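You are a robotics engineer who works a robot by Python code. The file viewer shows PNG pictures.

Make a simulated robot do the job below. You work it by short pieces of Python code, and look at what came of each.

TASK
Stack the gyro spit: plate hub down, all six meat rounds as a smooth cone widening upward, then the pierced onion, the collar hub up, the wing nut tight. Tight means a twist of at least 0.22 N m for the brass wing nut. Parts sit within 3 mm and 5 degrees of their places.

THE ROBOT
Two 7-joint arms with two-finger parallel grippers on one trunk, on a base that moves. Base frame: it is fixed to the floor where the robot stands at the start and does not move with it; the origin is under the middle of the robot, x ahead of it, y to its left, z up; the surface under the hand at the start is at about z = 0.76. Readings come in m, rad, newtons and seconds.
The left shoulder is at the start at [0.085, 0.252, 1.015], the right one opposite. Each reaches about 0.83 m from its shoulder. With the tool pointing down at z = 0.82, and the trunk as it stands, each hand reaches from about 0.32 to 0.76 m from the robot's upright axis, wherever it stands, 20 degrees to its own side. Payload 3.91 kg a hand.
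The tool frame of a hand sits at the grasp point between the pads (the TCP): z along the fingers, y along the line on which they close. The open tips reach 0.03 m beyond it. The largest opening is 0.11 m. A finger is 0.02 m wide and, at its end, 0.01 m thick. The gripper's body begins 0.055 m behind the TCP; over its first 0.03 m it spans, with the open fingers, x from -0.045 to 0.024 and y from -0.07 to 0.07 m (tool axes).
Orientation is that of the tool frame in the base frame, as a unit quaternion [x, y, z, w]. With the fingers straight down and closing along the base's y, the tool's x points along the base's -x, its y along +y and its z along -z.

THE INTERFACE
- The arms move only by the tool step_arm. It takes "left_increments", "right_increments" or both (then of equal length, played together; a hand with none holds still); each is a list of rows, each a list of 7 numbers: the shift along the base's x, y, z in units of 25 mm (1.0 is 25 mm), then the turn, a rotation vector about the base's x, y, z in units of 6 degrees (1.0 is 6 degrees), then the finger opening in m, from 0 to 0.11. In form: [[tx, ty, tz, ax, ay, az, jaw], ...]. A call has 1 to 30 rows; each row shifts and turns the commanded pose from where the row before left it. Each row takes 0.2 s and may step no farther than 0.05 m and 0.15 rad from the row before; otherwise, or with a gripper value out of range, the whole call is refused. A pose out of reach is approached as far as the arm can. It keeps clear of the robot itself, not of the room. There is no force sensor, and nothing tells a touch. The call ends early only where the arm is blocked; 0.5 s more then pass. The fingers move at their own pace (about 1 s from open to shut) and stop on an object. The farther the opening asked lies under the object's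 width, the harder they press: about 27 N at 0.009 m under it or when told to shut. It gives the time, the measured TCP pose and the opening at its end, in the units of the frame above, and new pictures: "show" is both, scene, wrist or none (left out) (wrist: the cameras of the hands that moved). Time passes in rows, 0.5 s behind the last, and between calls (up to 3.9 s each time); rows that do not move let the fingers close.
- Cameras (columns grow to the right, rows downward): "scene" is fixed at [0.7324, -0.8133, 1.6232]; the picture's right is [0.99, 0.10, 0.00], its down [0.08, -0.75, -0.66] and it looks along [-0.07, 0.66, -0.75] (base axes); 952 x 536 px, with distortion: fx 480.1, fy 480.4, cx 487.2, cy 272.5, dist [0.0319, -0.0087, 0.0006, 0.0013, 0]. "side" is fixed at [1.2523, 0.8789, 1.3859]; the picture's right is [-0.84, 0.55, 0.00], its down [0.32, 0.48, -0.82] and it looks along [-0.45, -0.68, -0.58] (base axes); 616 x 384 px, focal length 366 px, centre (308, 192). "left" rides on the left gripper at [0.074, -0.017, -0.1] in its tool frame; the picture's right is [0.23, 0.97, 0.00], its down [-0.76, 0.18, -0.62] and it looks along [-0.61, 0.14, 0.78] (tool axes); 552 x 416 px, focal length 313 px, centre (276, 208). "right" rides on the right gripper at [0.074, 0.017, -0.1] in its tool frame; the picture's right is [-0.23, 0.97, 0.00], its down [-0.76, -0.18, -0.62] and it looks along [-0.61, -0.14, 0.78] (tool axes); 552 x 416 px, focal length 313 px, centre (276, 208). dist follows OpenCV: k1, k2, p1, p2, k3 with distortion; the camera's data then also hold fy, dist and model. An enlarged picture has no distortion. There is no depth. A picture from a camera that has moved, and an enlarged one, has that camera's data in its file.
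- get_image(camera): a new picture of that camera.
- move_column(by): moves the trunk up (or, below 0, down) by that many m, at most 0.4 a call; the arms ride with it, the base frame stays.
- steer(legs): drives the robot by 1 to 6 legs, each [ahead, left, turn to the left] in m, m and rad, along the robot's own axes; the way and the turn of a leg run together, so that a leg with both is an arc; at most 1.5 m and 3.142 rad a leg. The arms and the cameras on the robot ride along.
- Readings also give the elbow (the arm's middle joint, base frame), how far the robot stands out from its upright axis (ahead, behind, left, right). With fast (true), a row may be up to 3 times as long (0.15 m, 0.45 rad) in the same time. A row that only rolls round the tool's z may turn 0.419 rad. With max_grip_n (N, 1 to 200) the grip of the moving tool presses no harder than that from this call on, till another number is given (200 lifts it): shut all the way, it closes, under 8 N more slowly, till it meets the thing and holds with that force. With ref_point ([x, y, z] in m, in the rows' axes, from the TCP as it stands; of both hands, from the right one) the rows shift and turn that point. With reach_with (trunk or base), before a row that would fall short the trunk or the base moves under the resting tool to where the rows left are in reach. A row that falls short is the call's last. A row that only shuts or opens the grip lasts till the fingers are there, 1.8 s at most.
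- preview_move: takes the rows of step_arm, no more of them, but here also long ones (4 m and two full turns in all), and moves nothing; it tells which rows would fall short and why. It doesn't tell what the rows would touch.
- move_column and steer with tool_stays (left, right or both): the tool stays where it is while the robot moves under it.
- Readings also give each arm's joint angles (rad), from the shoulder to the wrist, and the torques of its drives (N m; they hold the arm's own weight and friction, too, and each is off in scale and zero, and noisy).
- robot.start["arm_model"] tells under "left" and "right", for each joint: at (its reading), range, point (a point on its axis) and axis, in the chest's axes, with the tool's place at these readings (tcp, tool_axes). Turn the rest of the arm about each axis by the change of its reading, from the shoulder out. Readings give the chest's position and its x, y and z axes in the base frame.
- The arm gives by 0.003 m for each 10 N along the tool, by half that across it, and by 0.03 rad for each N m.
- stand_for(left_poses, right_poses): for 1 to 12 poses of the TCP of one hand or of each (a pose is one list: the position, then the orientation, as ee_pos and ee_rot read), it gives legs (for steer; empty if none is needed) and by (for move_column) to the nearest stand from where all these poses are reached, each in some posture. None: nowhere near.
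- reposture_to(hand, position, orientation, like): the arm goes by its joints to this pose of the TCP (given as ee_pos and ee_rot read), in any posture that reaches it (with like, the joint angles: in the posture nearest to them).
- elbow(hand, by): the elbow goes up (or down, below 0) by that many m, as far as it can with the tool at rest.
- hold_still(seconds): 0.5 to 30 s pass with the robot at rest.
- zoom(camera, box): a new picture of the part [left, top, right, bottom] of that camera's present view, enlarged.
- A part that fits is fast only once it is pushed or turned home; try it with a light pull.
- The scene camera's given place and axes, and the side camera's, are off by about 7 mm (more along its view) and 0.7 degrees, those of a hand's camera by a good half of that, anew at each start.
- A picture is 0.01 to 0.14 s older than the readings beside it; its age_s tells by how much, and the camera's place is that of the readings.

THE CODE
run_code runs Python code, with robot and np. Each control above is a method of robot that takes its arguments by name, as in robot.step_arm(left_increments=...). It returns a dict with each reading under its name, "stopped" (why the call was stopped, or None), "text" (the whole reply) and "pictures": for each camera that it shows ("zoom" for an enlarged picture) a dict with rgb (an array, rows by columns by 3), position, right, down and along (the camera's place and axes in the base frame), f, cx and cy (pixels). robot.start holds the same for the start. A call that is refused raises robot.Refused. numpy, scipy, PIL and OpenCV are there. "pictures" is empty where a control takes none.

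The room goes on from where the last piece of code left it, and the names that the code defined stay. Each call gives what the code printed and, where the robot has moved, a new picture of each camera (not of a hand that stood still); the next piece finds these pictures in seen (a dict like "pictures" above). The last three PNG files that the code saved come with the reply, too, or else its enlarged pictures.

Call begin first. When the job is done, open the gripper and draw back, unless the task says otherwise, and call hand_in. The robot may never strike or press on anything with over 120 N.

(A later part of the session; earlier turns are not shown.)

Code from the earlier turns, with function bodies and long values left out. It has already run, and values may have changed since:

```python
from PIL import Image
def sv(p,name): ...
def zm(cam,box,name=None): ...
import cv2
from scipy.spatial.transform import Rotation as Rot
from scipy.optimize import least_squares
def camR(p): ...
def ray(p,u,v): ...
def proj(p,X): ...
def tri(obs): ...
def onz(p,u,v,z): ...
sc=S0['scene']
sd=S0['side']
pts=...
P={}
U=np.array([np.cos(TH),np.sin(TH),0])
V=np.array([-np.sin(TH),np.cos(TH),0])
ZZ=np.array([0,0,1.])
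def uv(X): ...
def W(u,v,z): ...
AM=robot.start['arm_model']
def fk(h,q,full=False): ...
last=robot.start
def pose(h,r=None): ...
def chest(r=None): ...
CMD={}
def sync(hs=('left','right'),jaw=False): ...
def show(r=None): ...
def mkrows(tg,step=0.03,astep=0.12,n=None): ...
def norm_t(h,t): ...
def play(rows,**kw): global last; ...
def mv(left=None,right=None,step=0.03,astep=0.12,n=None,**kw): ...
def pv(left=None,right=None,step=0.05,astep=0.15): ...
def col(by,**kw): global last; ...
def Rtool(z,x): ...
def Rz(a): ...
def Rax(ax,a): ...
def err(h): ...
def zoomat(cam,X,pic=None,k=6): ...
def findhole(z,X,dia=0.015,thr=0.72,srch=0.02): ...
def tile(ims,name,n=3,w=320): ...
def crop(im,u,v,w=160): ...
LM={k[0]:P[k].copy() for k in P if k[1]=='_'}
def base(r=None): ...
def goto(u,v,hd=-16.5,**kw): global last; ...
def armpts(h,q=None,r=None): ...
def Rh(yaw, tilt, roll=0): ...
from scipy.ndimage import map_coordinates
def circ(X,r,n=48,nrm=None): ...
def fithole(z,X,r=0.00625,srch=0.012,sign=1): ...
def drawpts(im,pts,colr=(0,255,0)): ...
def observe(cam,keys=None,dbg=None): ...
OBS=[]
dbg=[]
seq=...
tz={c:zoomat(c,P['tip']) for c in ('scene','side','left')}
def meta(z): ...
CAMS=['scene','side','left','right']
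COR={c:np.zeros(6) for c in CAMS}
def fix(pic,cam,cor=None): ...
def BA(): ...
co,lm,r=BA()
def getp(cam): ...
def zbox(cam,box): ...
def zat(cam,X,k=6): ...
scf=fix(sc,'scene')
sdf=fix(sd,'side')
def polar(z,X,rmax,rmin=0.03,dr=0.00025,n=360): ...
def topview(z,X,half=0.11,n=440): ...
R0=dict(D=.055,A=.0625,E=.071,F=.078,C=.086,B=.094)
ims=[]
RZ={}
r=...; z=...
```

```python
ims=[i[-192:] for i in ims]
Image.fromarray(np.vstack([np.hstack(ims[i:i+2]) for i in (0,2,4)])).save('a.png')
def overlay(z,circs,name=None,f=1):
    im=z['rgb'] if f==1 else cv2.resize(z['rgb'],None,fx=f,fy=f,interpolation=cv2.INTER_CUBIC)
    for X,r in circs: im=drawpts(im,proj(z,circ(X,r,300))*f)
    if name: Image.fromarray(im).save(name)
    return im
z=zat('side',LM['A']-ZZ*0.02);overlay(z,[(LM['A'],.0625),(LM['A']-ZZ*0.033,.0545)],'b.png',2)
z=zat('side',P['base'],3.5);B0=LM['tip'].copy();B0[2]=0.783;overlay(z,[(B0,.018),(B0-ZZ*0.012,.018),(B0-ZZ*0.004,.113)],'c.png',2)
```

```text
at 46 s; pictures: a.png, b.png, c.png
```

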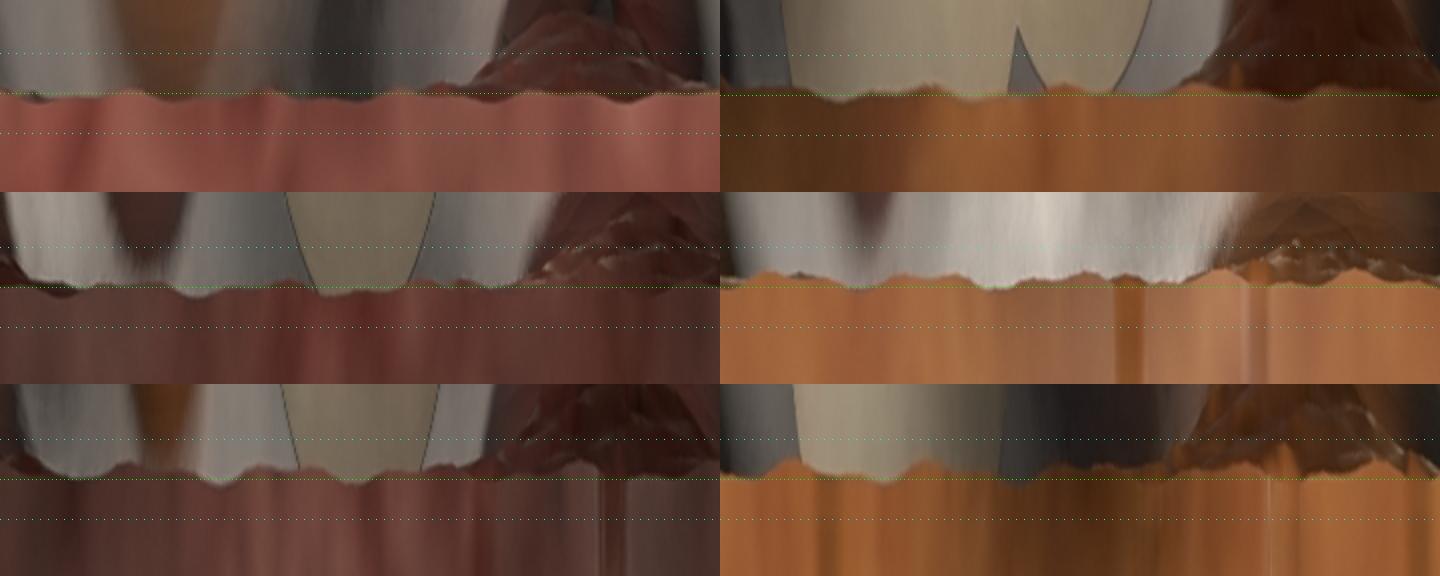

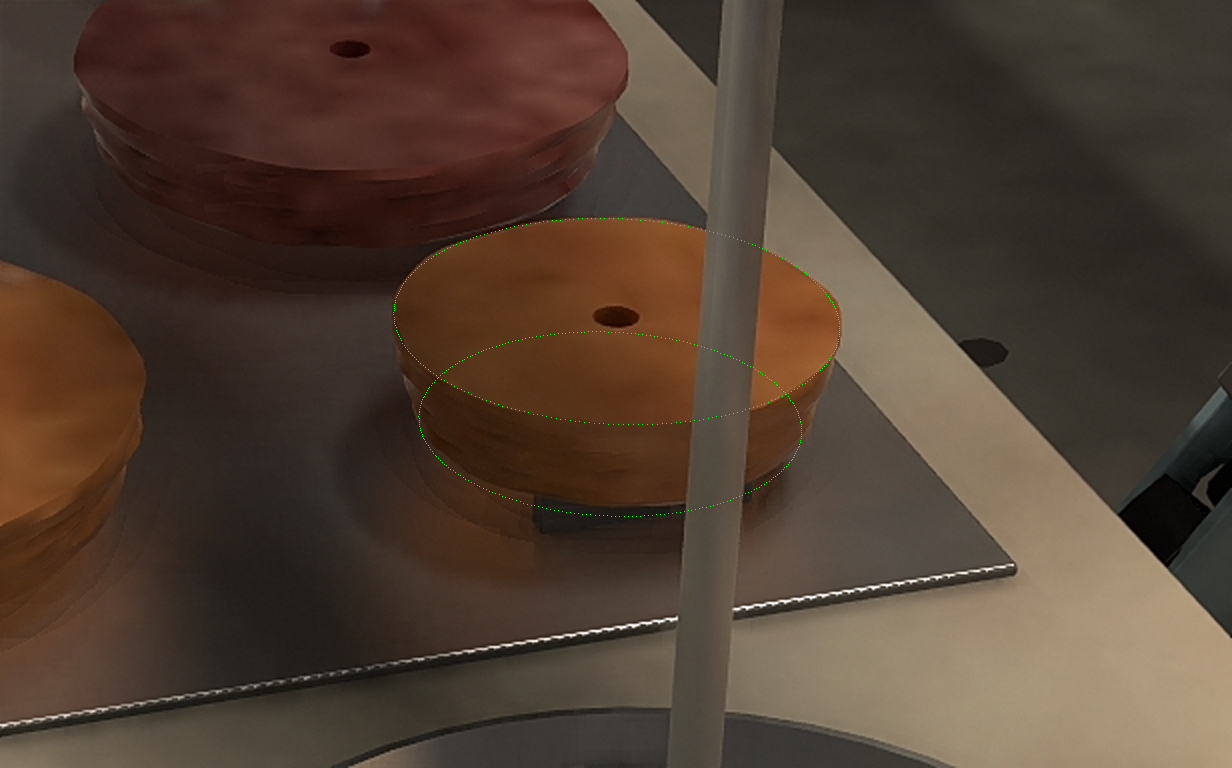

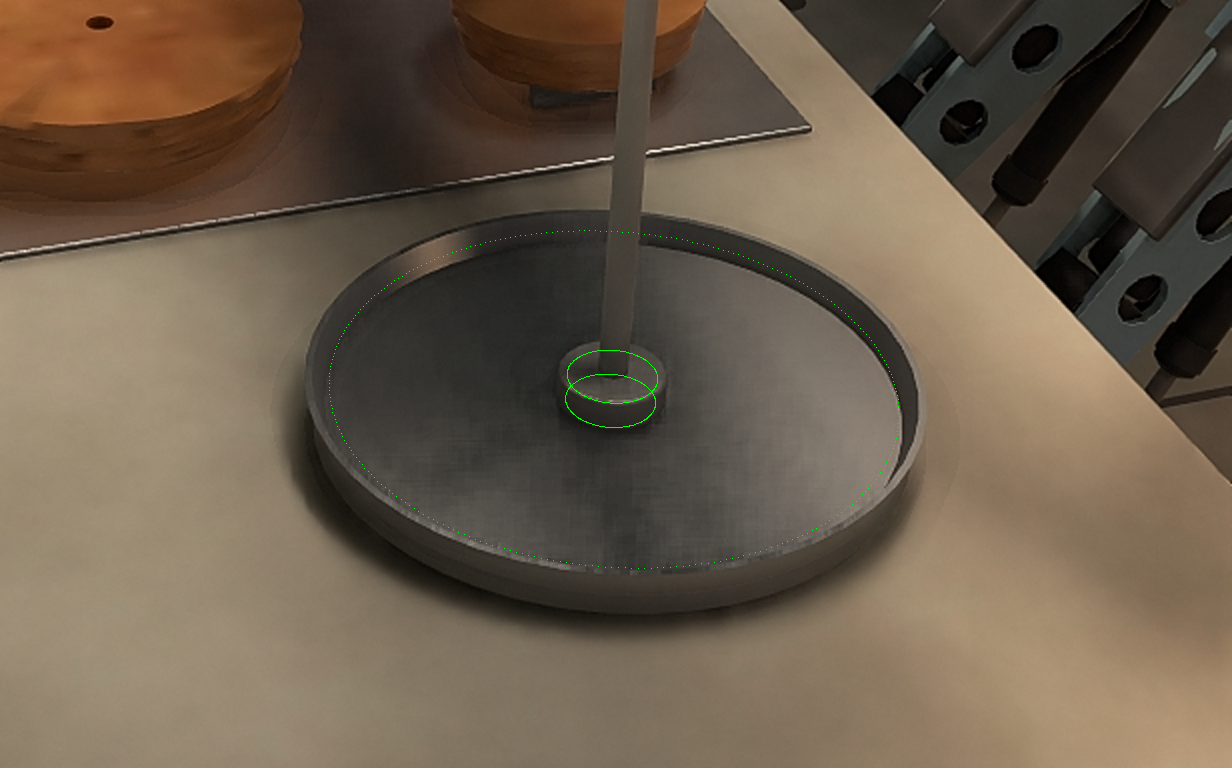

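```python
RAD=dict(D=.055,A=.063,E=.071,F=.079,C=.087,B=.095);TK=0.029;ZT=0.758
TIP=LM['tip'].copy()
ONTRAY={k:LM[k].copy() for k in RAD};STACK=[]
def sdcyl(Q,c,r,z0,z1):
    a=np.linalg.norm(Q[:,:2]-c[:2],axis=1)-r;b=np.maximum(z0-Q[:,2],Q[:,2]-z1)
    return np.hypot(np.maximum(a,0),np.maximum(b,0))+np.minimum(np.maximum(a,b),0)
def obst(skip=()):
    o={'spit':(TIP,0.006,0.76,1.066),'pan':(TIP,0.123,0.75,0.783),'onion':(P['onion'],0.027,0.75,0.806)}
    for k,c in ONTRAY.items(): o[k]=(c,RAD[k],0.76,0.812)
    for i,k in enumerate(STACK): o['s'+k]=(TIP,RAD[k],0.809+i*TK,0.809+(i+1)*TK)
    return {k:v for k,v in o.items() if k not in skip}
def gripspheres(h,jaw):
    S=[]
    for s in(1,-1):
        for z in np.arange(-0.05,0.026,0.0125):
            for x in(-0.005,0.005): S.append((x,s*(jaw/2+0.005+(0.004 if z<-0.005 else 0)),z,0.006+(0.003 if z<-0.005 else 0),0))
    for x in(-0.035,-0.01,0.014):
        for y in np.linspace(-0.06,0.06,7):
            for z in(-0.065,-0.08): S.append((x,y,z,0.012,1))
    S.append((0.084,-0.019 if h=='left' else 0.019,-0.112,0.025,2));S.append((0.05,0,-0.11,0.015,2))
    S+= [(-0.005,0,-0.105,0.048,3),(0,0,-0.135,0.042,3)]
    return np.array(S)
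NM=['finger','body','cam','palm','wrist','fore','elbow','upper']
def spheres(h,q,ch,jaw=0.11):
    c,Rc=ch;tcp,Rt,pts,axs=fk(h,q,True);pts=c+pts@Rc.T;tcp=c+Rc@tcp;Rt=Rc@Rt
    G=gripspheres(h,jaw);Q=list(tcp+G[:,:3]@Rt.T);r=list(G[:,3]);n=list(G[:,4].astype(int))
    Q.append(pts[5]);r.append(0.06);n.append(4)
    for t in np.linspace(0.15,0.85,8): Q.append(pts[3]+(pts[5]-pts[3])*t);r.append(0.068 if 0.3<t<0.75 else 0.058);n.append(5)
    Q.append(pts[3]);r.append(0.085);n.append(6)
    for t in np.linspace(0.3,0.8,4): Q.append(pts[1]+(pts[3]-pts[1])*t);r.append(0.065);n.append(7)
    return np.array(Q),np.array(r),np.array(n)
def clear(h,q,ch,jaw=0.11,skip=(),top=3):
    Q,r,n=spheres(h,q,ch,jaw);out=[]
    D={k:sdcyl(Q,*o)-r for k,o in obst(skip).items()}
    D['table']=np.hypot(np.maximum(0.39-Q@U,0),np.maximum(Q[:,2]-ZT,0))-r;D['wall']=1.095-Q@U-r
    for k,d in D.items():
        for g,m in(('g',n<=3),('a',n>3)):
            i=np.argmin(np.where(m,d,9));out.append((int(round(d[i]*1000)),k,NM[n[i]]))
    return sorted(out)[:top]
def ik(h,p,R,q0,ch,it=60,lim=True):
    c,Rc=ch;pt=Rc.T@(p-c);Rt=Rc.T@R;q=np.array(q0,float);rg=np.array(AM[h]['range'])
    for i in range(it):
        t,Rr,pts,axs=fk(h,q,True)
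        e=np.r_[pt-t,0.3*Rot.from_matrix(Rt@Rr.T).as_rotvec()]
        if np.linalg.norm(e)<1e-4: break
        J=np.vstack([np.cross(axs,t-pts).T,0.3*axs.T])
        act=np.ones(7)
        for _ in range(3):
            Ja=J*act;dq=Ja.T@np.linalg.solve(Ja@Ja.T+1e-4*np.eye(6),e)
            bad=((q<=rg[:,0]+1e-6)&(dq<0))|((q>=rg[:,1]-1e-6)&(dq>0))
            if not bad.any(): break
            act[bad]=0
        q=np.clip(q+dq*min(1,0.3/np.abs(dq).max()),rg[:,0],rg[:,1])
    return q,np.linalg.norm(e)
def chestat(u,v,hd=-16.5,colz=0.1):
    x=0.0689-0.18*colz;z=1.0265+0.95*colz;pit=34.9-59.6*colz
    return W(u,v,0)+Rz(hd)@np.array([x,0,z]),Rz(hd)@Rax([0,1,0],pit)
def simpath(h,q,ch,way,jaw=0.11,skip=()):
    c,Rc=ch;p,R=fk(h,q);p=c+Rc@p;R=Rc@R
    for p1,R1 in way:
        rv=Rot.from_matrix(R1@R.T).as_rotvec();N=max(1,int(max(np.linalg.norm(p1-p)/0.03,np.linalg.norm(rv)/0.12))+1);worst={};em=0
        for i in range(1,N+1):
            q,e=ik(h,p+(p1-p)*i/N,Rot.from_rotvec(rv*i/N).as_matrix()@R,q,ch);em=max(em,e)
            for d,k,n in clear(h,q,ch,jaw,skip,4): worst[(k,n)]=min(worst.get((k,n),999),d)
        p,R=p1,R1
        print('  ',h,uv(p1).round(3),'err %.1f'%(em*1000),np.round(q,2),sorted([(d,)+k for k,d in worst.items()])[:4])
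    return q
def Rp(yaw,al):  # fingers point along yaw (table frame), al degrees from straight down, camera on top
    return Rh(yaw+180,-al)
def clr(skip=()):
    for h in CMD: print('  clear',h,clear(h,last[h+'_joint angles'],chest(),last[h+'_finger_gap'],skip))
clr()
z=zat('scene',LM['plate']);a=overlay(z,[(LM['plate'],.048)])
z=zat('side',LM['plate']);overlay(z,[(LM['plate'],.048)],'b.png',2);Image.fromarray(a).save('a.png')
z=zat('scene',pose('right')[0]+ZZ*0.05,3);im=z['rgb'].copy();Q,r,n=spheres('right',last['right_joint angles'],chest())
for q_,r_,n_ in zip(Q,r,n):
    if n_>=2: cv2.circle(im,tuple(int(a) for a in proj(z,q_)),int(r_*z['f']/((q_-z['position'])@z['along'])),(0,255,0),1)
Image.fromarray(im).save('c.png')
ch=chestat(0.18,0.40,colz=0.05)
PL=LM['plate']-ZZ*0.002
def at(X,R,tz): return X-R[:,2]*tz,R
q=simpath('right',last['right_joint angles'],ch,[(W(0.62,0.2,1.03),Rh(-90,0)),(W(0.72,0.2,1.0),Rp(40,40)),at(PL+ZZ*0.1,Rp(15,55),0.016),at(PL,Rp(15,55),0.016),at(PL+ZZ*0.15,Rp(15,55),0.016),at(W(0.75,0.35,1.12),Rp(50,55),0.016),at(TIP+ZZ*0.04,Rp(70,55),0.016),at(TIP-ZZ*0.258,Rp(70,55),0.016)])
```

```text
clear left [(224, 'spit', 'elbow'), (224, 'spit', 'finger'), (298, 'A', 'finger')]
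  clear right [(208, 'C', 'finger'), (209, 'E', 'finger'), (261, 'table', 'finger')]
   right [0.62 0.2  1.03] err 0.0 [ 2.46  0.81 -1.48  1.99 -1.22  1.77 -0.34] [(79, 'spit', 'body'), (89, 'spit', 'finger'), (120, 'spit', 'cam'), (135, 'spit', 'wrist')]
   right [0.72 0.2  1.  ] err 0.0 [ 2.27  1.04 -1.47  2.07 -1.65  1.07  0.39] [(160, 'B', 'finger'), (164, 'spit', 'cam'), (174, 'A', 'finger'), (192, 'spit', 'finger')]
   right [0.955 0.343 0.89 ] err 0.0 [ 2.01  0.27 -1.56  1.13 -2.39  0.78  0.94] [(96, 'wall', 'finger'), (107, 'table', 'finger'), (110, 'B', 'body'), (121, 'B', 'finger')]
   right [0.955 0.343 0.79 ] err 0.0 [ 1.85  0.21 -1.6   0.98 -2.56  0.62  1.03] [(7, 'table', 'finger'), (44, 'B', 'fore'), (71, 'B', 'palm'), (77, 'A', 'elbow')]
   right [0.955 0.343 0.94 ] err 0.0 [ 2.08  0.28 -1.54  1.15 -2.3   0.84  0.89] [(32, 'table', 'finger'), (65, 'B', 'fore'), (77, 'B', 'body'), (91, 'A', 'elbow')]
   right [0.742 0.34  1.129] err 0.0 [ 2.36  0.7  -1.32  1.87 -1.63  0.99  0.42] [(113, 'spit', 'finger'), (114, 'wall', 'finger'), (127, 'spit', 'body'), (163, 'C', 'elbow')]
   right [0.599 0.434 1.114] err 0.0 [ 2.37  0.58 -1.28  2.15 -1.6   0.93  0.52] [(29, 'spit', 'finger'), (166, 'spit', 'wrist'), (230, 'C', 'upper'), (238, 'A', 'upper')]
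   right [0.599 0.434 0.816] err 0.0 [ 1.75  0.61 -1.64  2.18 -2.5   0.65  0.63] [(9, 'pan', 'finger'), (29, 'spit', 'cam'), (34, 'table', 'finger'), (40, 'spit', 'body')]
at 46 s; pictures: b.png, a.png, c.png
```

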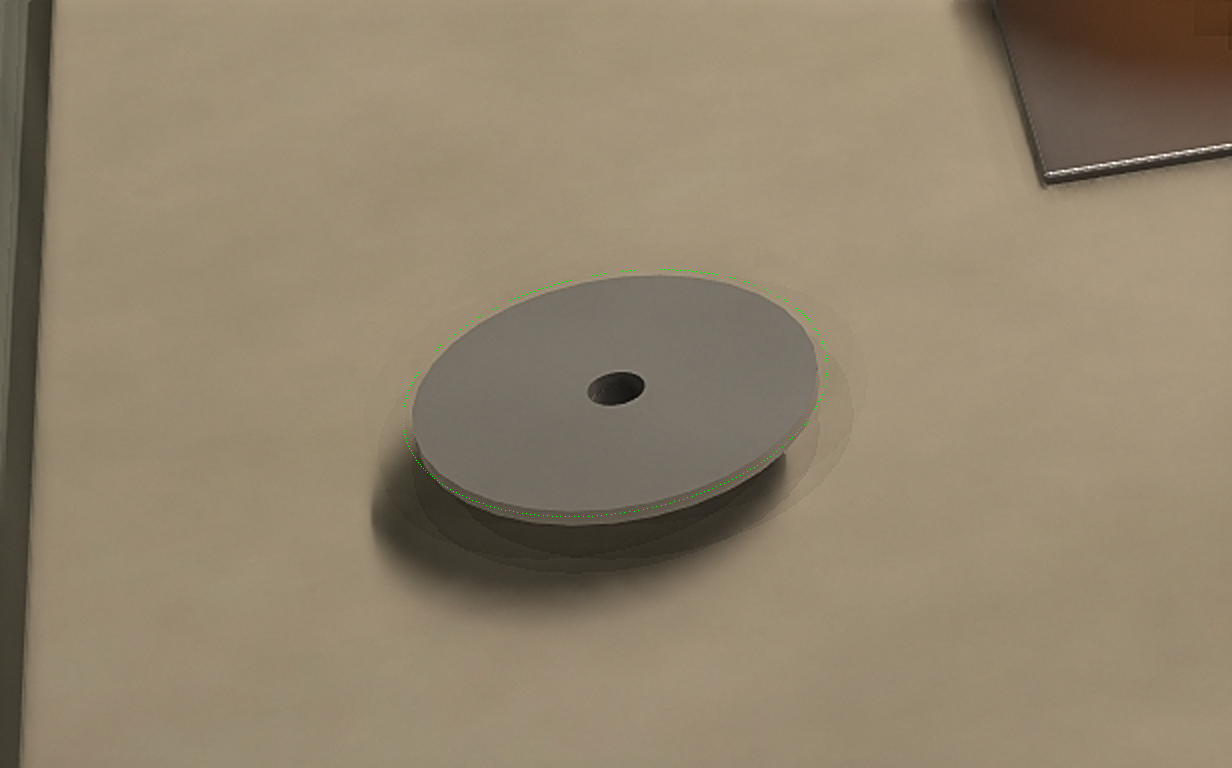

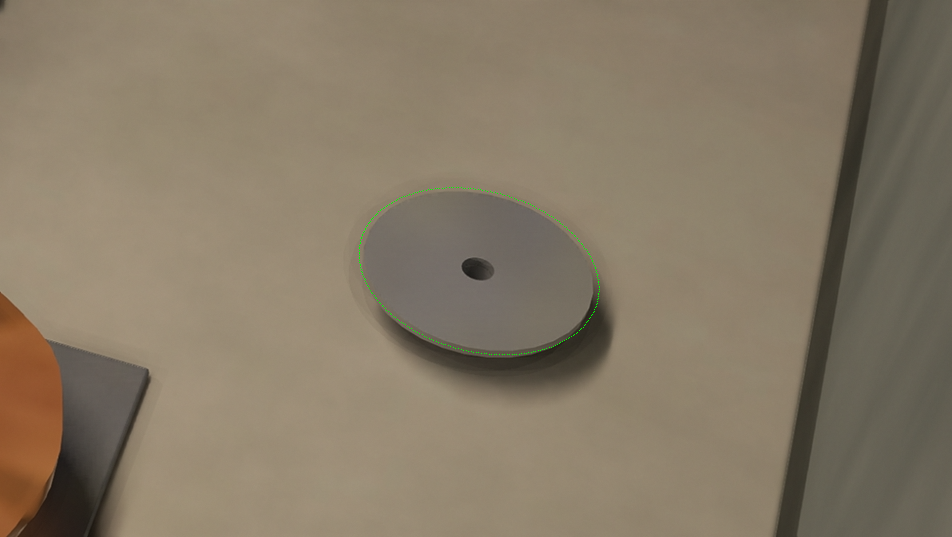

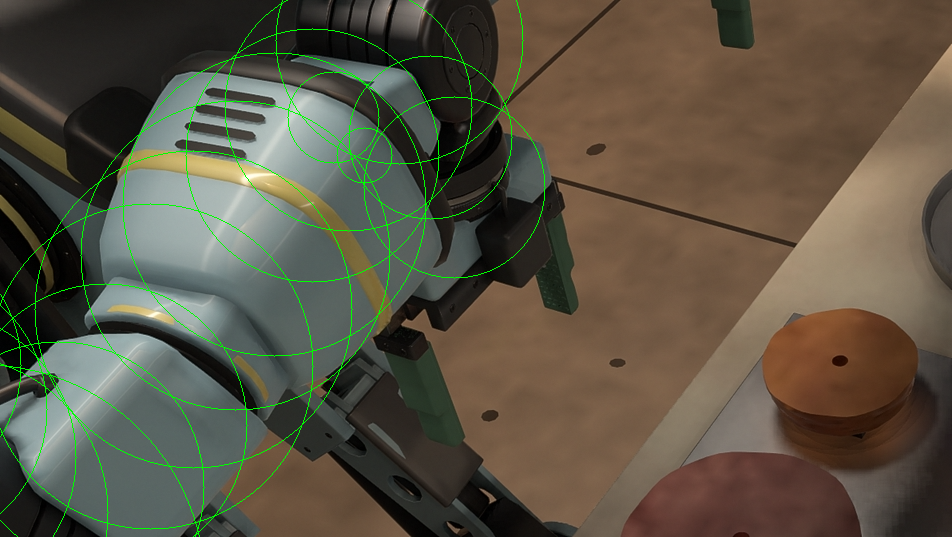

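```python
def simmin(h,p1,R1,jaw,skip=()):
    ch=chest();q=np.array(last[h+'_joint angles']);p,R=CMD[h][:2]
    rv=Rot.from_matrix(R1@R.T).as_rotvec();N=max(1,int(max(np.linalg.norm(p1-p)/0.02,np.linalg.norm(rv)/0.1))+1);w=[]
    for i in range(1,N+1):
        q,e=ik(h,p+(p1-p)*i/N,Rot.from_rotvec(rv*i/N).as_matrix()@R,q,ch);w+=clear(h,q,ch,jaw,skip,2)
    return min(w)
def smv(left=None,right=None,marg=15,skip=(),quiet=False,**kw):
    for h,t in(('left',left),('right',right)):
        if t is None: continue
        p,R,j=norm_t(h,t);w=simmin(h,p,R,j,skip)
        if w[0]<marg: raise RuntimeError('too close %s %s'%(h,w))
    t=pv(left=left,right=right)['text']
    if 'every row is in reach' not in t: raise RuntimeError(t)
    mv(left=left,right=right,**kw)
    if not quiet:
        for h,t in(('left',left),('right',right)):
            if t is not None: print(h,uv(pose(h)[0]),*err(h),last[h+'_joint angles'],clear(h,last[h+'_joint angles'],chest(),last[h+'_finger_gap'],skip))
smv(left=(W(0.40,0.33,1.12),Rh(0,10)),right=(W(0.45,-0.25,1.08),Rh(-60,0)))
goto(0.1,0.40);goto(0.18,0.40);clr();show()
```

```text
left [0.3985 0.3284 1.1209] [-1.9 -1.1  0.9] [-0.9  0.7 -0.2] [2.731, 1.391, -1.431, 2.398, 2.101, -1.906, 1.112] [(194, 'spit', 'finger'), (270, 'spit', 'fore'), (289, 'A', 'finger')]
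right [ 0.4512 -0.2475  1.0799] [ 1.8  2.  -0.1] [ 4.   1.9 -4.6] [2.419, 1.035, -1.382, 2.262, -1.114, 1.813, -0.792] [(236, 'E', 'finger'), (260, 'C', 'finger'), (286, 'F', 'finger')]
base uv [0.0969 0.3993] -16.673071838306956 None
base uv [0.1816 0.3973] -16.673071838306956 None
  clear left [(238, 'spit', 'finger'), (323, 'table', 'upper'), (331, 'pan', 'finger')]
  clear right [(234, 'spit', 'cam'), (236, 'A', 'finger'), (242, 'C', 'finger')]
t 53.6 stopped None base [0.287, 0.3294, -0.291] chest [0.3362, 0.3148, 1.1207] trav [-0.375, 0.14] out [0.422, 0.299, 0.641, 0.59]
  left uv [0.4832 0.7271 1.1197] err mm [0. 0. 0.] rot mrad [0. 0. 0.] gap 0.11 
     q [2.731, 1.389, -1.433, 2.398, 2.1, -1.906, 1.114] tq [5.7, -6.14, 5.37, -4.02, -0.16, 0.06, -0.04] elb [0.3221 0.9722 1.1686]
  right uv [0.5356 0.1508 1.0793] err mm [0. 0. 0.] rot mrad [0. 0. 0.] gap 0.1099 
     q [2.417, 1.033, -1.382, 2.262, -1.115, 1.815, -0.796] tq [11.17, -2.84, 6.98, -3.23, 0.06, 0.01, -0.02] elb [ 0.4288 -0.1278  1.1839]
at 54 s; pictures: scene, right, left, side
```

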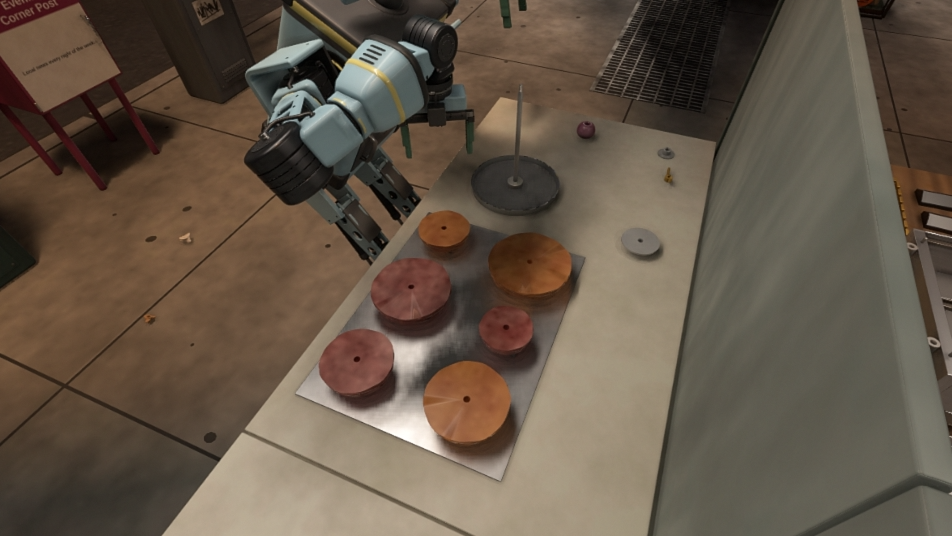

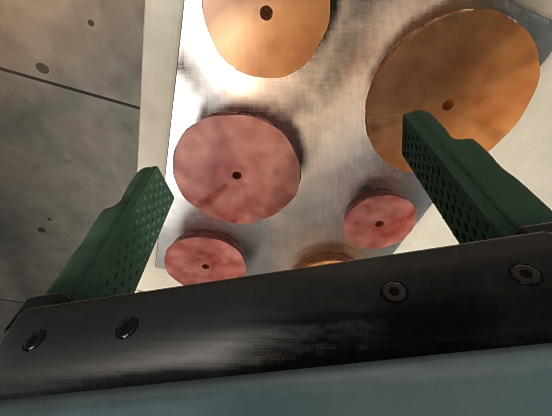

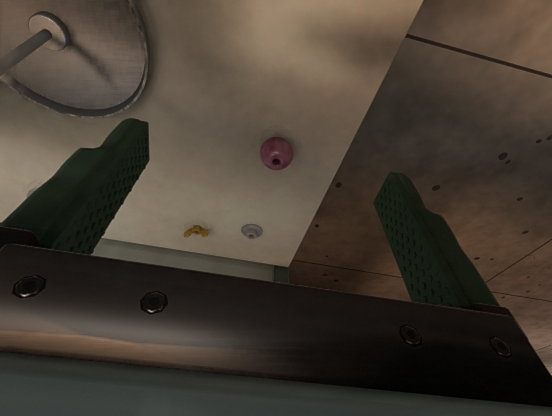

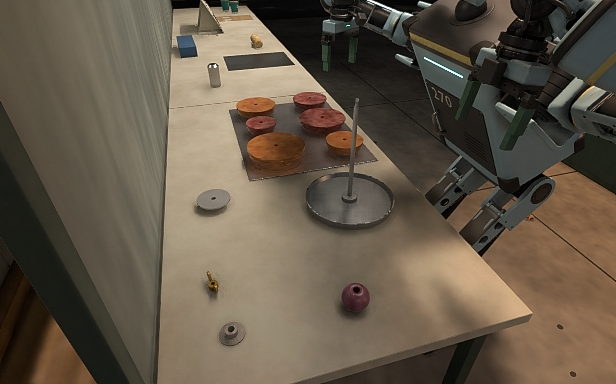

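```python
def chk(cam,keys):
    for k in keys:
        z=zat(cam,LM[k])
        if z is None: continue
        b=fithole(z,LM[k],r=0.0065)
        if b['frac']>0.85: print(' ',cam,k,np.round(uv(onz(z,*b['uv'],LM[k][2])-LM[k])*1000,1),round(b['k'],3))
chk('right','ABCDE')
col(-0.05)
smv(right=(W(0.64,0.18,1.02),Rh(-90,0)))
smv(right=(W(0.74,0.2,1.0),Rp(40,40)))
RPL=Rp(15,55)
smv(right=at(PL+ZZ*0.1,RPL,0.016));chk('right',['plate'])
smv(right=at(PL+ZZ*0.04,RPL,0.016),step=0.015);chk('right',['plate'])
```

```text
right A [ 1.8 -0.6  0. ] 0.996
  right B [ 1.3 -0.6 -0. ] 0.994
  right C [ 1.9 -0.5  0. ] 0.991
  right D [ 1.2 -0.2  0. ] 0.994
  right E [ 2.  -0.5  0. ] 0.974
right [0.6412 0.1806 1.019 ] [ 1.3  0.3 -1. ] [-8.8 -1.6 -3. ] [2.402, 0.815, -1.433, 1.936, -1.283, 1.815, -0.405] [(169, 'spit', 'cam'), (177, 'A', 'finger'), (177, 'B', 'finger')]
right [0.7406 0.2007 1.0012] [0.8 0.5 1.2] [-3.   2.9  2.8] [2.206, 0.984, -1.395, 1.988, -1.662, 1.107, 0.346] [(161, 'B', 'finger'), (187, 'C', 'elbow'), (189, 'E', 'elbow')]
right [0.9536 0.3465 0.8891] [-0.3  3.5 -0.5] [-2.1  6.7 -4.3] [1.983, 0.244, -1.496, 1.122, -2.417, 0.819, 0.904] [(97, 'wall', 'finger'), (105, 'table', 'finger'), (117, 'B', 'body')]
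  right plate [-0.5 -1.   0. ] 0.952
right [0.9558 0.3435 0.8285] [ 1.   0.  -1.1] [-1.2  6.7 -1.6] [1.895, 0.218, -1.531, 1.045, -2.505, 0.717, 0.955] [(45, 'table', 'finger'), (74, 'B', 'fore'), (82, 'B', 'body')]
at 63 s; pictures: scene, right, left, side, 269_zoom.png, 278_zoom.png, 282_zoom.png
```

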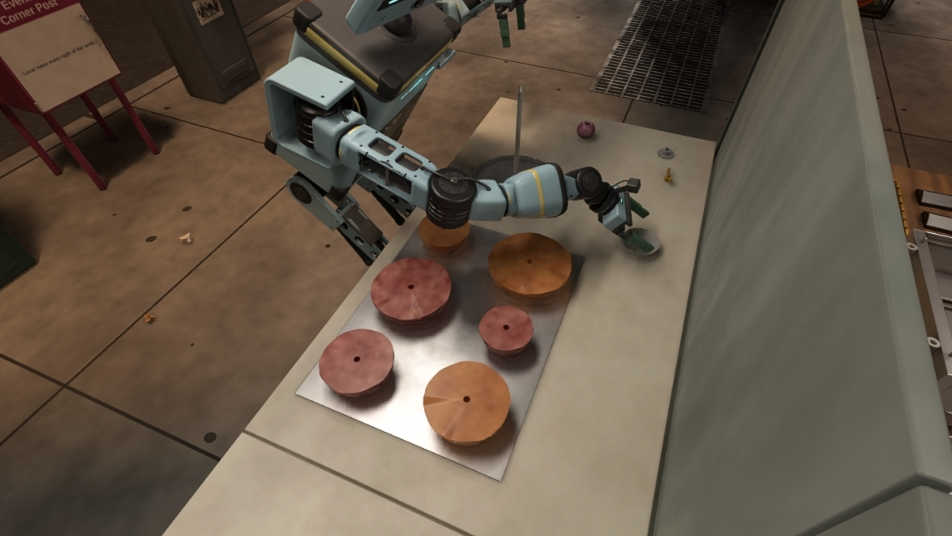

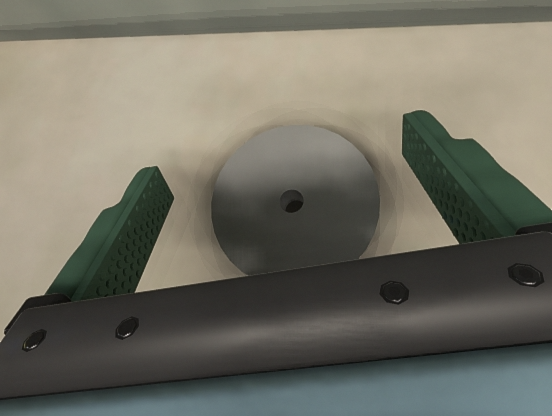

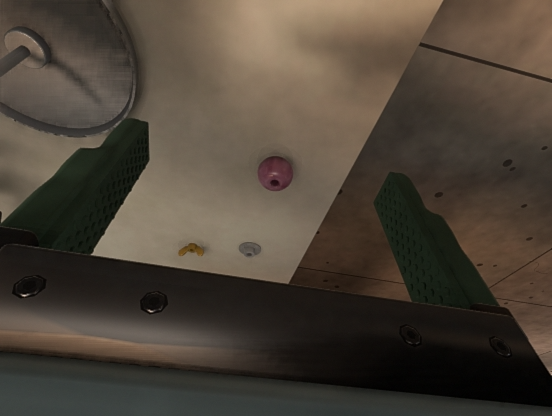

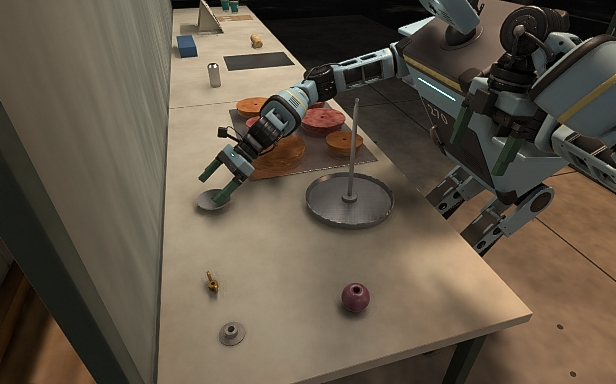

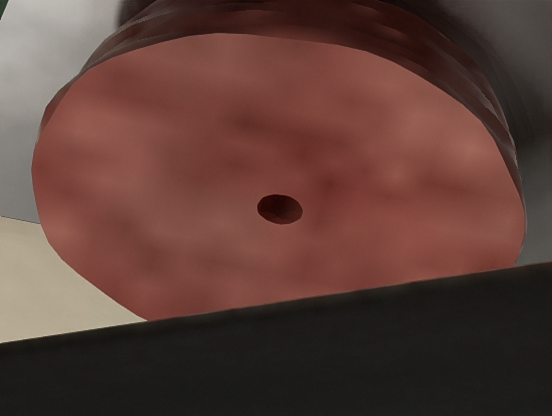

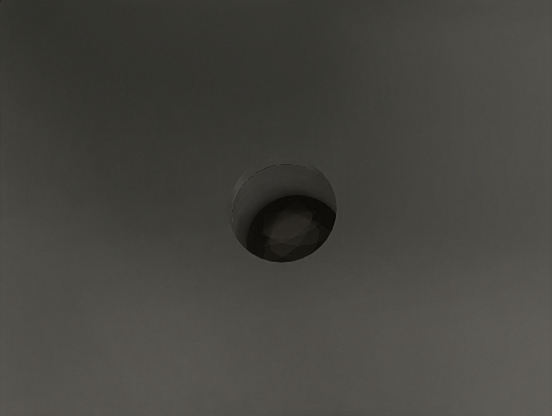

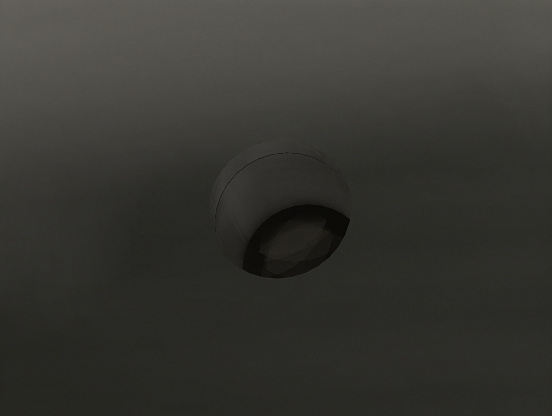

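```python
def settle(tg,it=3,tol=0.0005,atol=0.004,gain=0.8):
    for i in range(it):
        t={}
        for h,(p,R) in tg.items():
            pm,Rm=pose(h);e=p-pm;a=Rot.from_matrix(R@Rm.T).as_rotvec()
            if np.linalg.norm(e)>tol or np.linalg.norm(a)>atol: t[h]=(CMD[h][0]+gain*e,Rot.from_rotvec(gain*a).as_matrix()@CMD[h][1])
        if not t: break
        mv(**t)
    for h,(p,R) in tg.items():
        pm,Rm=pose(h);print(' settle',h,np.round(uv(pm-p)*1000,1),np.round(uv(Rot.from_matrix(Rm@R.T).as_rotvec())*1000,1))
def two(X,name='a.png',k=6,circs=(),cams=('scene','side')):
    zs=[zat(c,X,k) for c in cams];ims=[]
    for z in zs:
        if z is None: continue
        im=overlay(z,circs);h=im.shape[0];
        if im.shape[1]>700: im=im[:,150:-150]
        ims.append(cv2.resize(im,None,fx=416/h,fy=416/h,interpolation=cv2.INTER_AREA)[:416])
    if name: Image.fromarray(np.hstack(ims)).save(name)
    return zs
PLc=PL+W(-0.0003,-0.0005,0)
smv(right=at(PLc+ZZ*0.012,RPL,0.016),step=0.01,marg=5)
smv(right=at(PLc,RPL,0.016),step=0.005,marg=3);settle({'right':at(PLc,RPL,0.016)})
two(PL,'a.png')
mv(right=(None,None,0.097));mv(right=(None,None,0.0),max_grip_n=25);print(last['right_finger_gap'])
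two(PL,'b.png')
```

```text
right [0.9553 0.3432 0.8025] [0.9 0.3 0.9] [-1.2  6.7 -1.6] [1.85, 0.202, -1.532, 1.004, -2.55, 0.677, 0.972] [(19, 'table', 'finger'), (51, 'B', 'fore'), (75, 'A', 'elbow')]
right [0.9568 0.3445 0.7899] [2.7 1.1 0.3] [-1.2  6.7 -1.6] [1.833, 0.188, -1.532, 0.974, -2.566, 0.656, 0.974] [(8, 'table', 'finger'), (43, 'B', 'fore'), (68, 'A', 'elbow')]
 settle right [ 0.4 -0.3 -1.8] [-0.6 -3.4  7.4]
0.0893
at 68 s; pictures: scene, right, side, a.png, b.png
```

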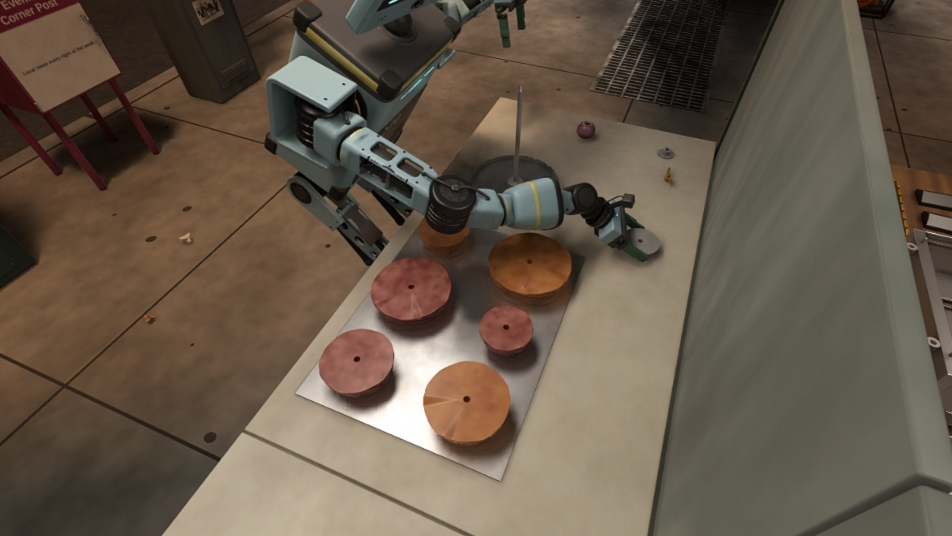

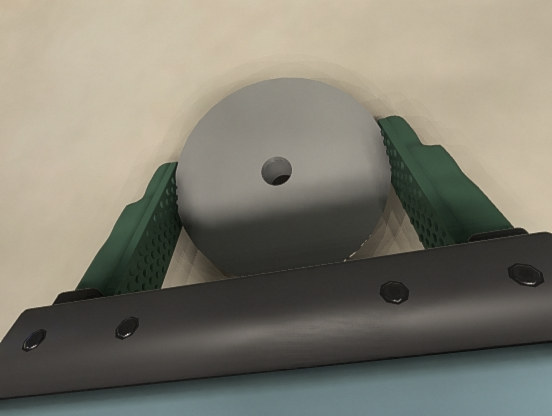

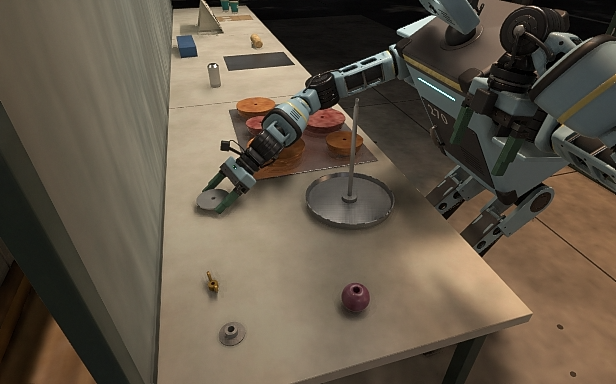

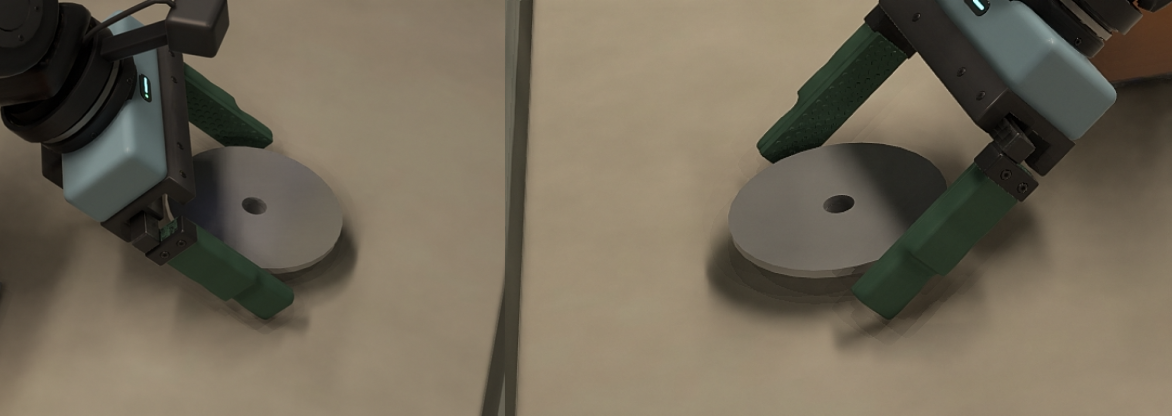

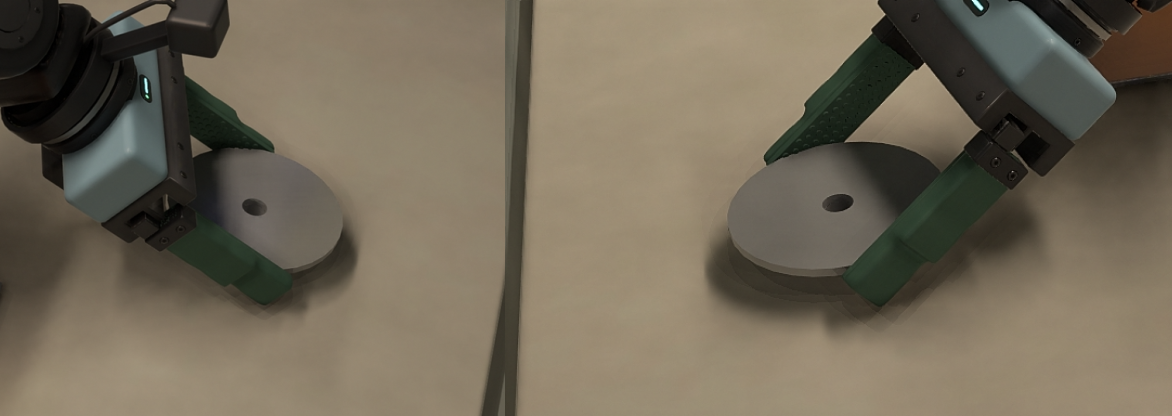

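```python
def edges(z,X,r,nrm=None,w=0.003,n=90,minc=0.04):
    im=np.log(cv2.GaussianBlur(z['rgb'].astype(np.float32),(0,0),1.0)+12)
    E=proj(z,circ(X,r,n,nrm));T=np.roll(E,-1,0)-np.roll(E,1,0);N=np.c_[T[:,1],-T[:,0]];N/=np.linalg.norm(N,axis=1)[:,None]
    s=z['f']/((X-z['position'])@z['along']);L=max(3,w*s);t=np.arange(-L,L+.01,0.25)
    p=E[:,None]+t[None,:,None]*N[:,None]
    pr=np.stack([map_coordinates(im[...,c],[p[...,1]-.5,p[...,0]-.5],order=1,mode='nearest') for c in range(3)],-1)
    g=np.linalg.norm(pr[:,6:]-pr[:,:-6],axis=-1);tt=t[3:-3];g2=g*(1-0.3*(tt/L)**2)
    i=g2.argmax(1);H,Wd=im.shape[:2]
    ok=(g.max(1)>minc)&(i>0)&(i<len(tt)-1)&(E[:,0]>3)&(E[:,0]<Wd-3)&(E[:,1]>3)&(E[:,1]<H-3)
    return (E+tt[i][:,None]*N)[ok]
def rays(z,p):
    if 'dist' in z: return np.array([ray(z,*a)[1] for a in p])
    return np.c_[(p[:,0]-z['cx'])/z['f'],(p[:,1]-z['cy'])/z['f'],np.ones(len(p))]@camR(z).T
def fitdisc(items,X,nrm=ZZ,ws=(0.003,0.0015,0.001),tiltsd=0.2,zsd=0.01,sig=0.0002):
    X0=X.copy();n0=np.array(nrm);x=np.zeros(5)
    def un(x):
        n=n0+x[3]*U+x[4]*V;return X0+x[:3],n/np.linalg.norm(n)
    for w in ws:
        Xc,n=un(x);ed=[edges(z,Xc+n*h,r,n,min(w,r*0.6)) for z,r,h in items];ds=[rays(it[0],e) for it,e in zip(items,ed)]
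        def res(x):
            Xc,n=un(x);o=[]
            for (z,r,h),d in zip(items,ds):
                c=Xc+n*h;t=((c-z['position'])@n)/(d@n);Q=z['position']+t[:,None]*d
                o.append((np.linalg.norm(Q-c,axis=1)-r)/(sig if r<0.05 else 0.0006))
            return np.r_[np.concatenate(o),x[3:]/tiltsd,x[2]/zsd]
        s=least_squares(res,x,loss='cauchy',x_scale=[.001]*3+[.01]*2);x=s.x
    Xc,n=un(x);return Xc,n,np.mean(np.abs(s.fun)<1.5)
def showfit(items,X,n,name='a.png'):
    ims={}
    for z,r,h in items:
        ims[id(z)]=drawpts(ims.get(id(z),z['rgb']),proj(z,circ(X+n*h,r,int(60+r*2000),n)))
    o=[]
    for im in ims.values():
        if im.shape[1]>700: im=im[60:476,200:-200]
        o.append(cv2.copyMakeBorder(im,0,416-im.shape[0],0,0,cv2.BORDER_CONSTANT))
    Image.fromarray(np.hstack(o)).save(name)
def intool(h,X,n): 
    p,R=pose(h);return R.T@(X-p),R.T@n
z=zat('right',LM['plate'],2);it=[(z,0.046,0),(z,0.00625,0)]
X,n,f=fitdisc(it,LM['plate']);print(uv(X),uv(n),f,intool('right',X,n));PT=intool('right',X,n)
mv(right=(CMD['right'][0]+ZZ*0.03,),step=0.006)
smv(right=(CMD['right'][0]+ZZ*0.12,),step=0.02)
p,R=pose('right');z=zat('right',p+R@PT[0],2);it=[(z,0.046,0),(z,0.00625,0)]
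X,n,f=fitdisc(it,p+R@PT[0],R@PT[1]);print(uv(X),uv(n),f,intool('right',X,n),last['right_finger_gap']);showfit(it,X,n)
```

```text
[0.9706 0.3465 0.7812] [-0.0004  0.003   1.    ] 0.7636363636363637 (array([0.0031, 0.0001, 0.0166]), array([ 0.8212, -0.0016, -0.5706]))
right [0.9541 0.342  0.9391] [1.2 1.8 0.8] [-1.3  4.2 -2.8] [2.049, 0.269, -1.473, 1.155, -2.342, 0.862, 0.853] [(99, 'wall', 'finger'), (144, 'C', 'elbow'), (149, 'A', 'elbow')]
[0.9729 0.3471 0.9294] [0.0051 0.0131 0.9999] 0.7109826589595376 (array([ 0.0032, -0.0001,  0.0216]), array([ 0.8241, -0.0117, -0.5663])) 0.0874
at 71 s; pictures: scene, right, side, a.png
```

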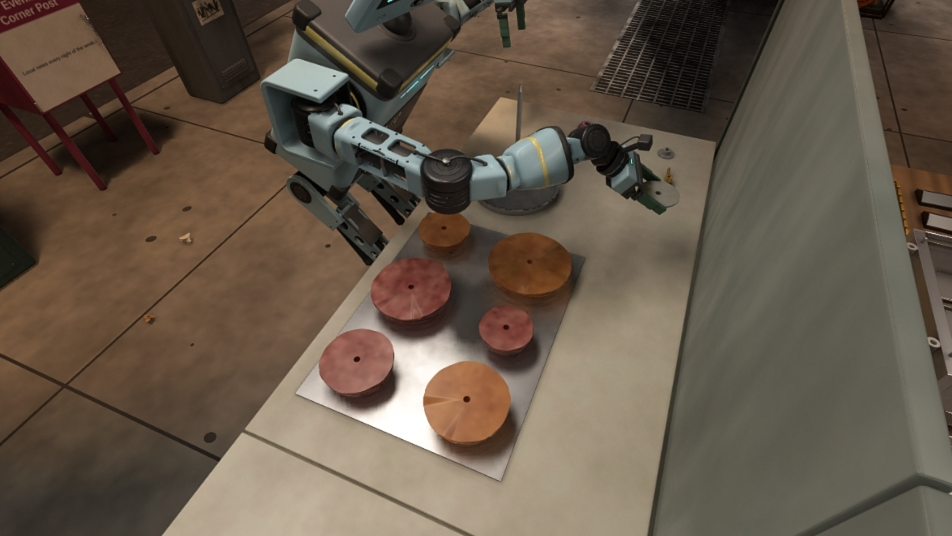

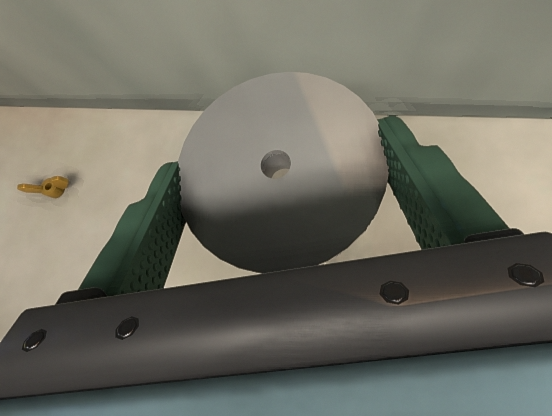

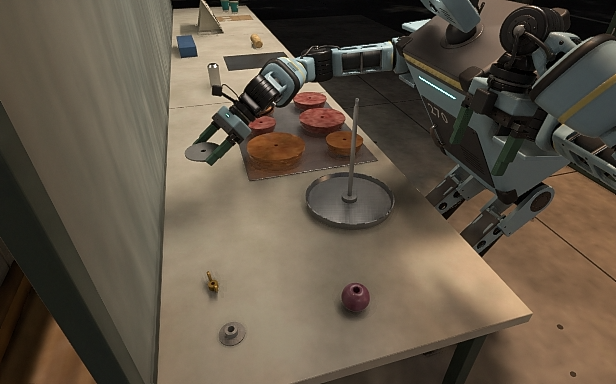

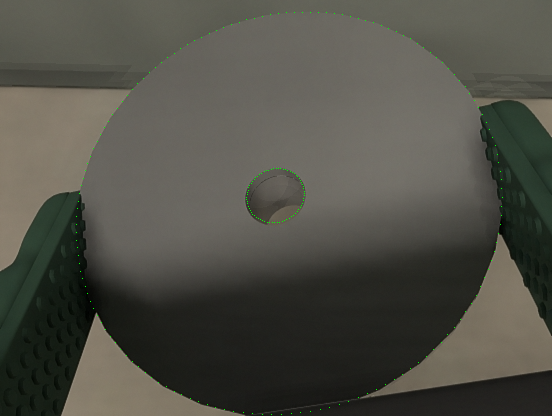

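```python
def platepose(verbose=True):
    global PT
    p,R=pose('right');z=zat('right',p+R@PT[0],1.8);it=[(z,0.046,0),(z,0.00625,0)]
    X,n,f=fitdisc(it,p+R@PT[0],R@PT[1],ws=(0.005,0.003,0.0015,0.001));PT=intool('right',X,n)
    if verbose: print(uv(X),uv(n),round(f,2),*PT,last['right_finger_gap'])
    return X,n,it
PT=intool('right',X,n)
mv(right=(CMD['right'][0]-ZZ*0.135,),step=0.025);X,n,it=platepose()
for i in range(3):
    mv(right=(None,),n=5);X,n,it=platepose()
two(X,'a.png')
```

```text
[0.972  0.3455 0.7938] [0.0001 0.0129 0.9999] 0.79 [0.0035 0.0011 0.0184] [ 0.8229 -0.012  -0.5681] 0.0874
[0.9722 0.3454 0.7941] [0.0015 0.013  0.9999] 0.74 [0.0036 0.0012 0.0186] [ 0.8236 -0.0117 -0.567 ] 0.0874
[0.9722 0.3454 0.7942] [0.0037 0.0141 0.9999] 0.7 [0.0037 0.0012 0.0185] [ 0.825  -0.0122 -0.565 ] 0.0874
[0.9721 0.3455 0.7941] [0.0016 0.014  0.9999] 0.75 [0.0036 0.0011 0.0185] [ 0.8238 -0.0127 -0.5667] 0.0874
at 76 s; pictures: scene, right, side, a.png
```

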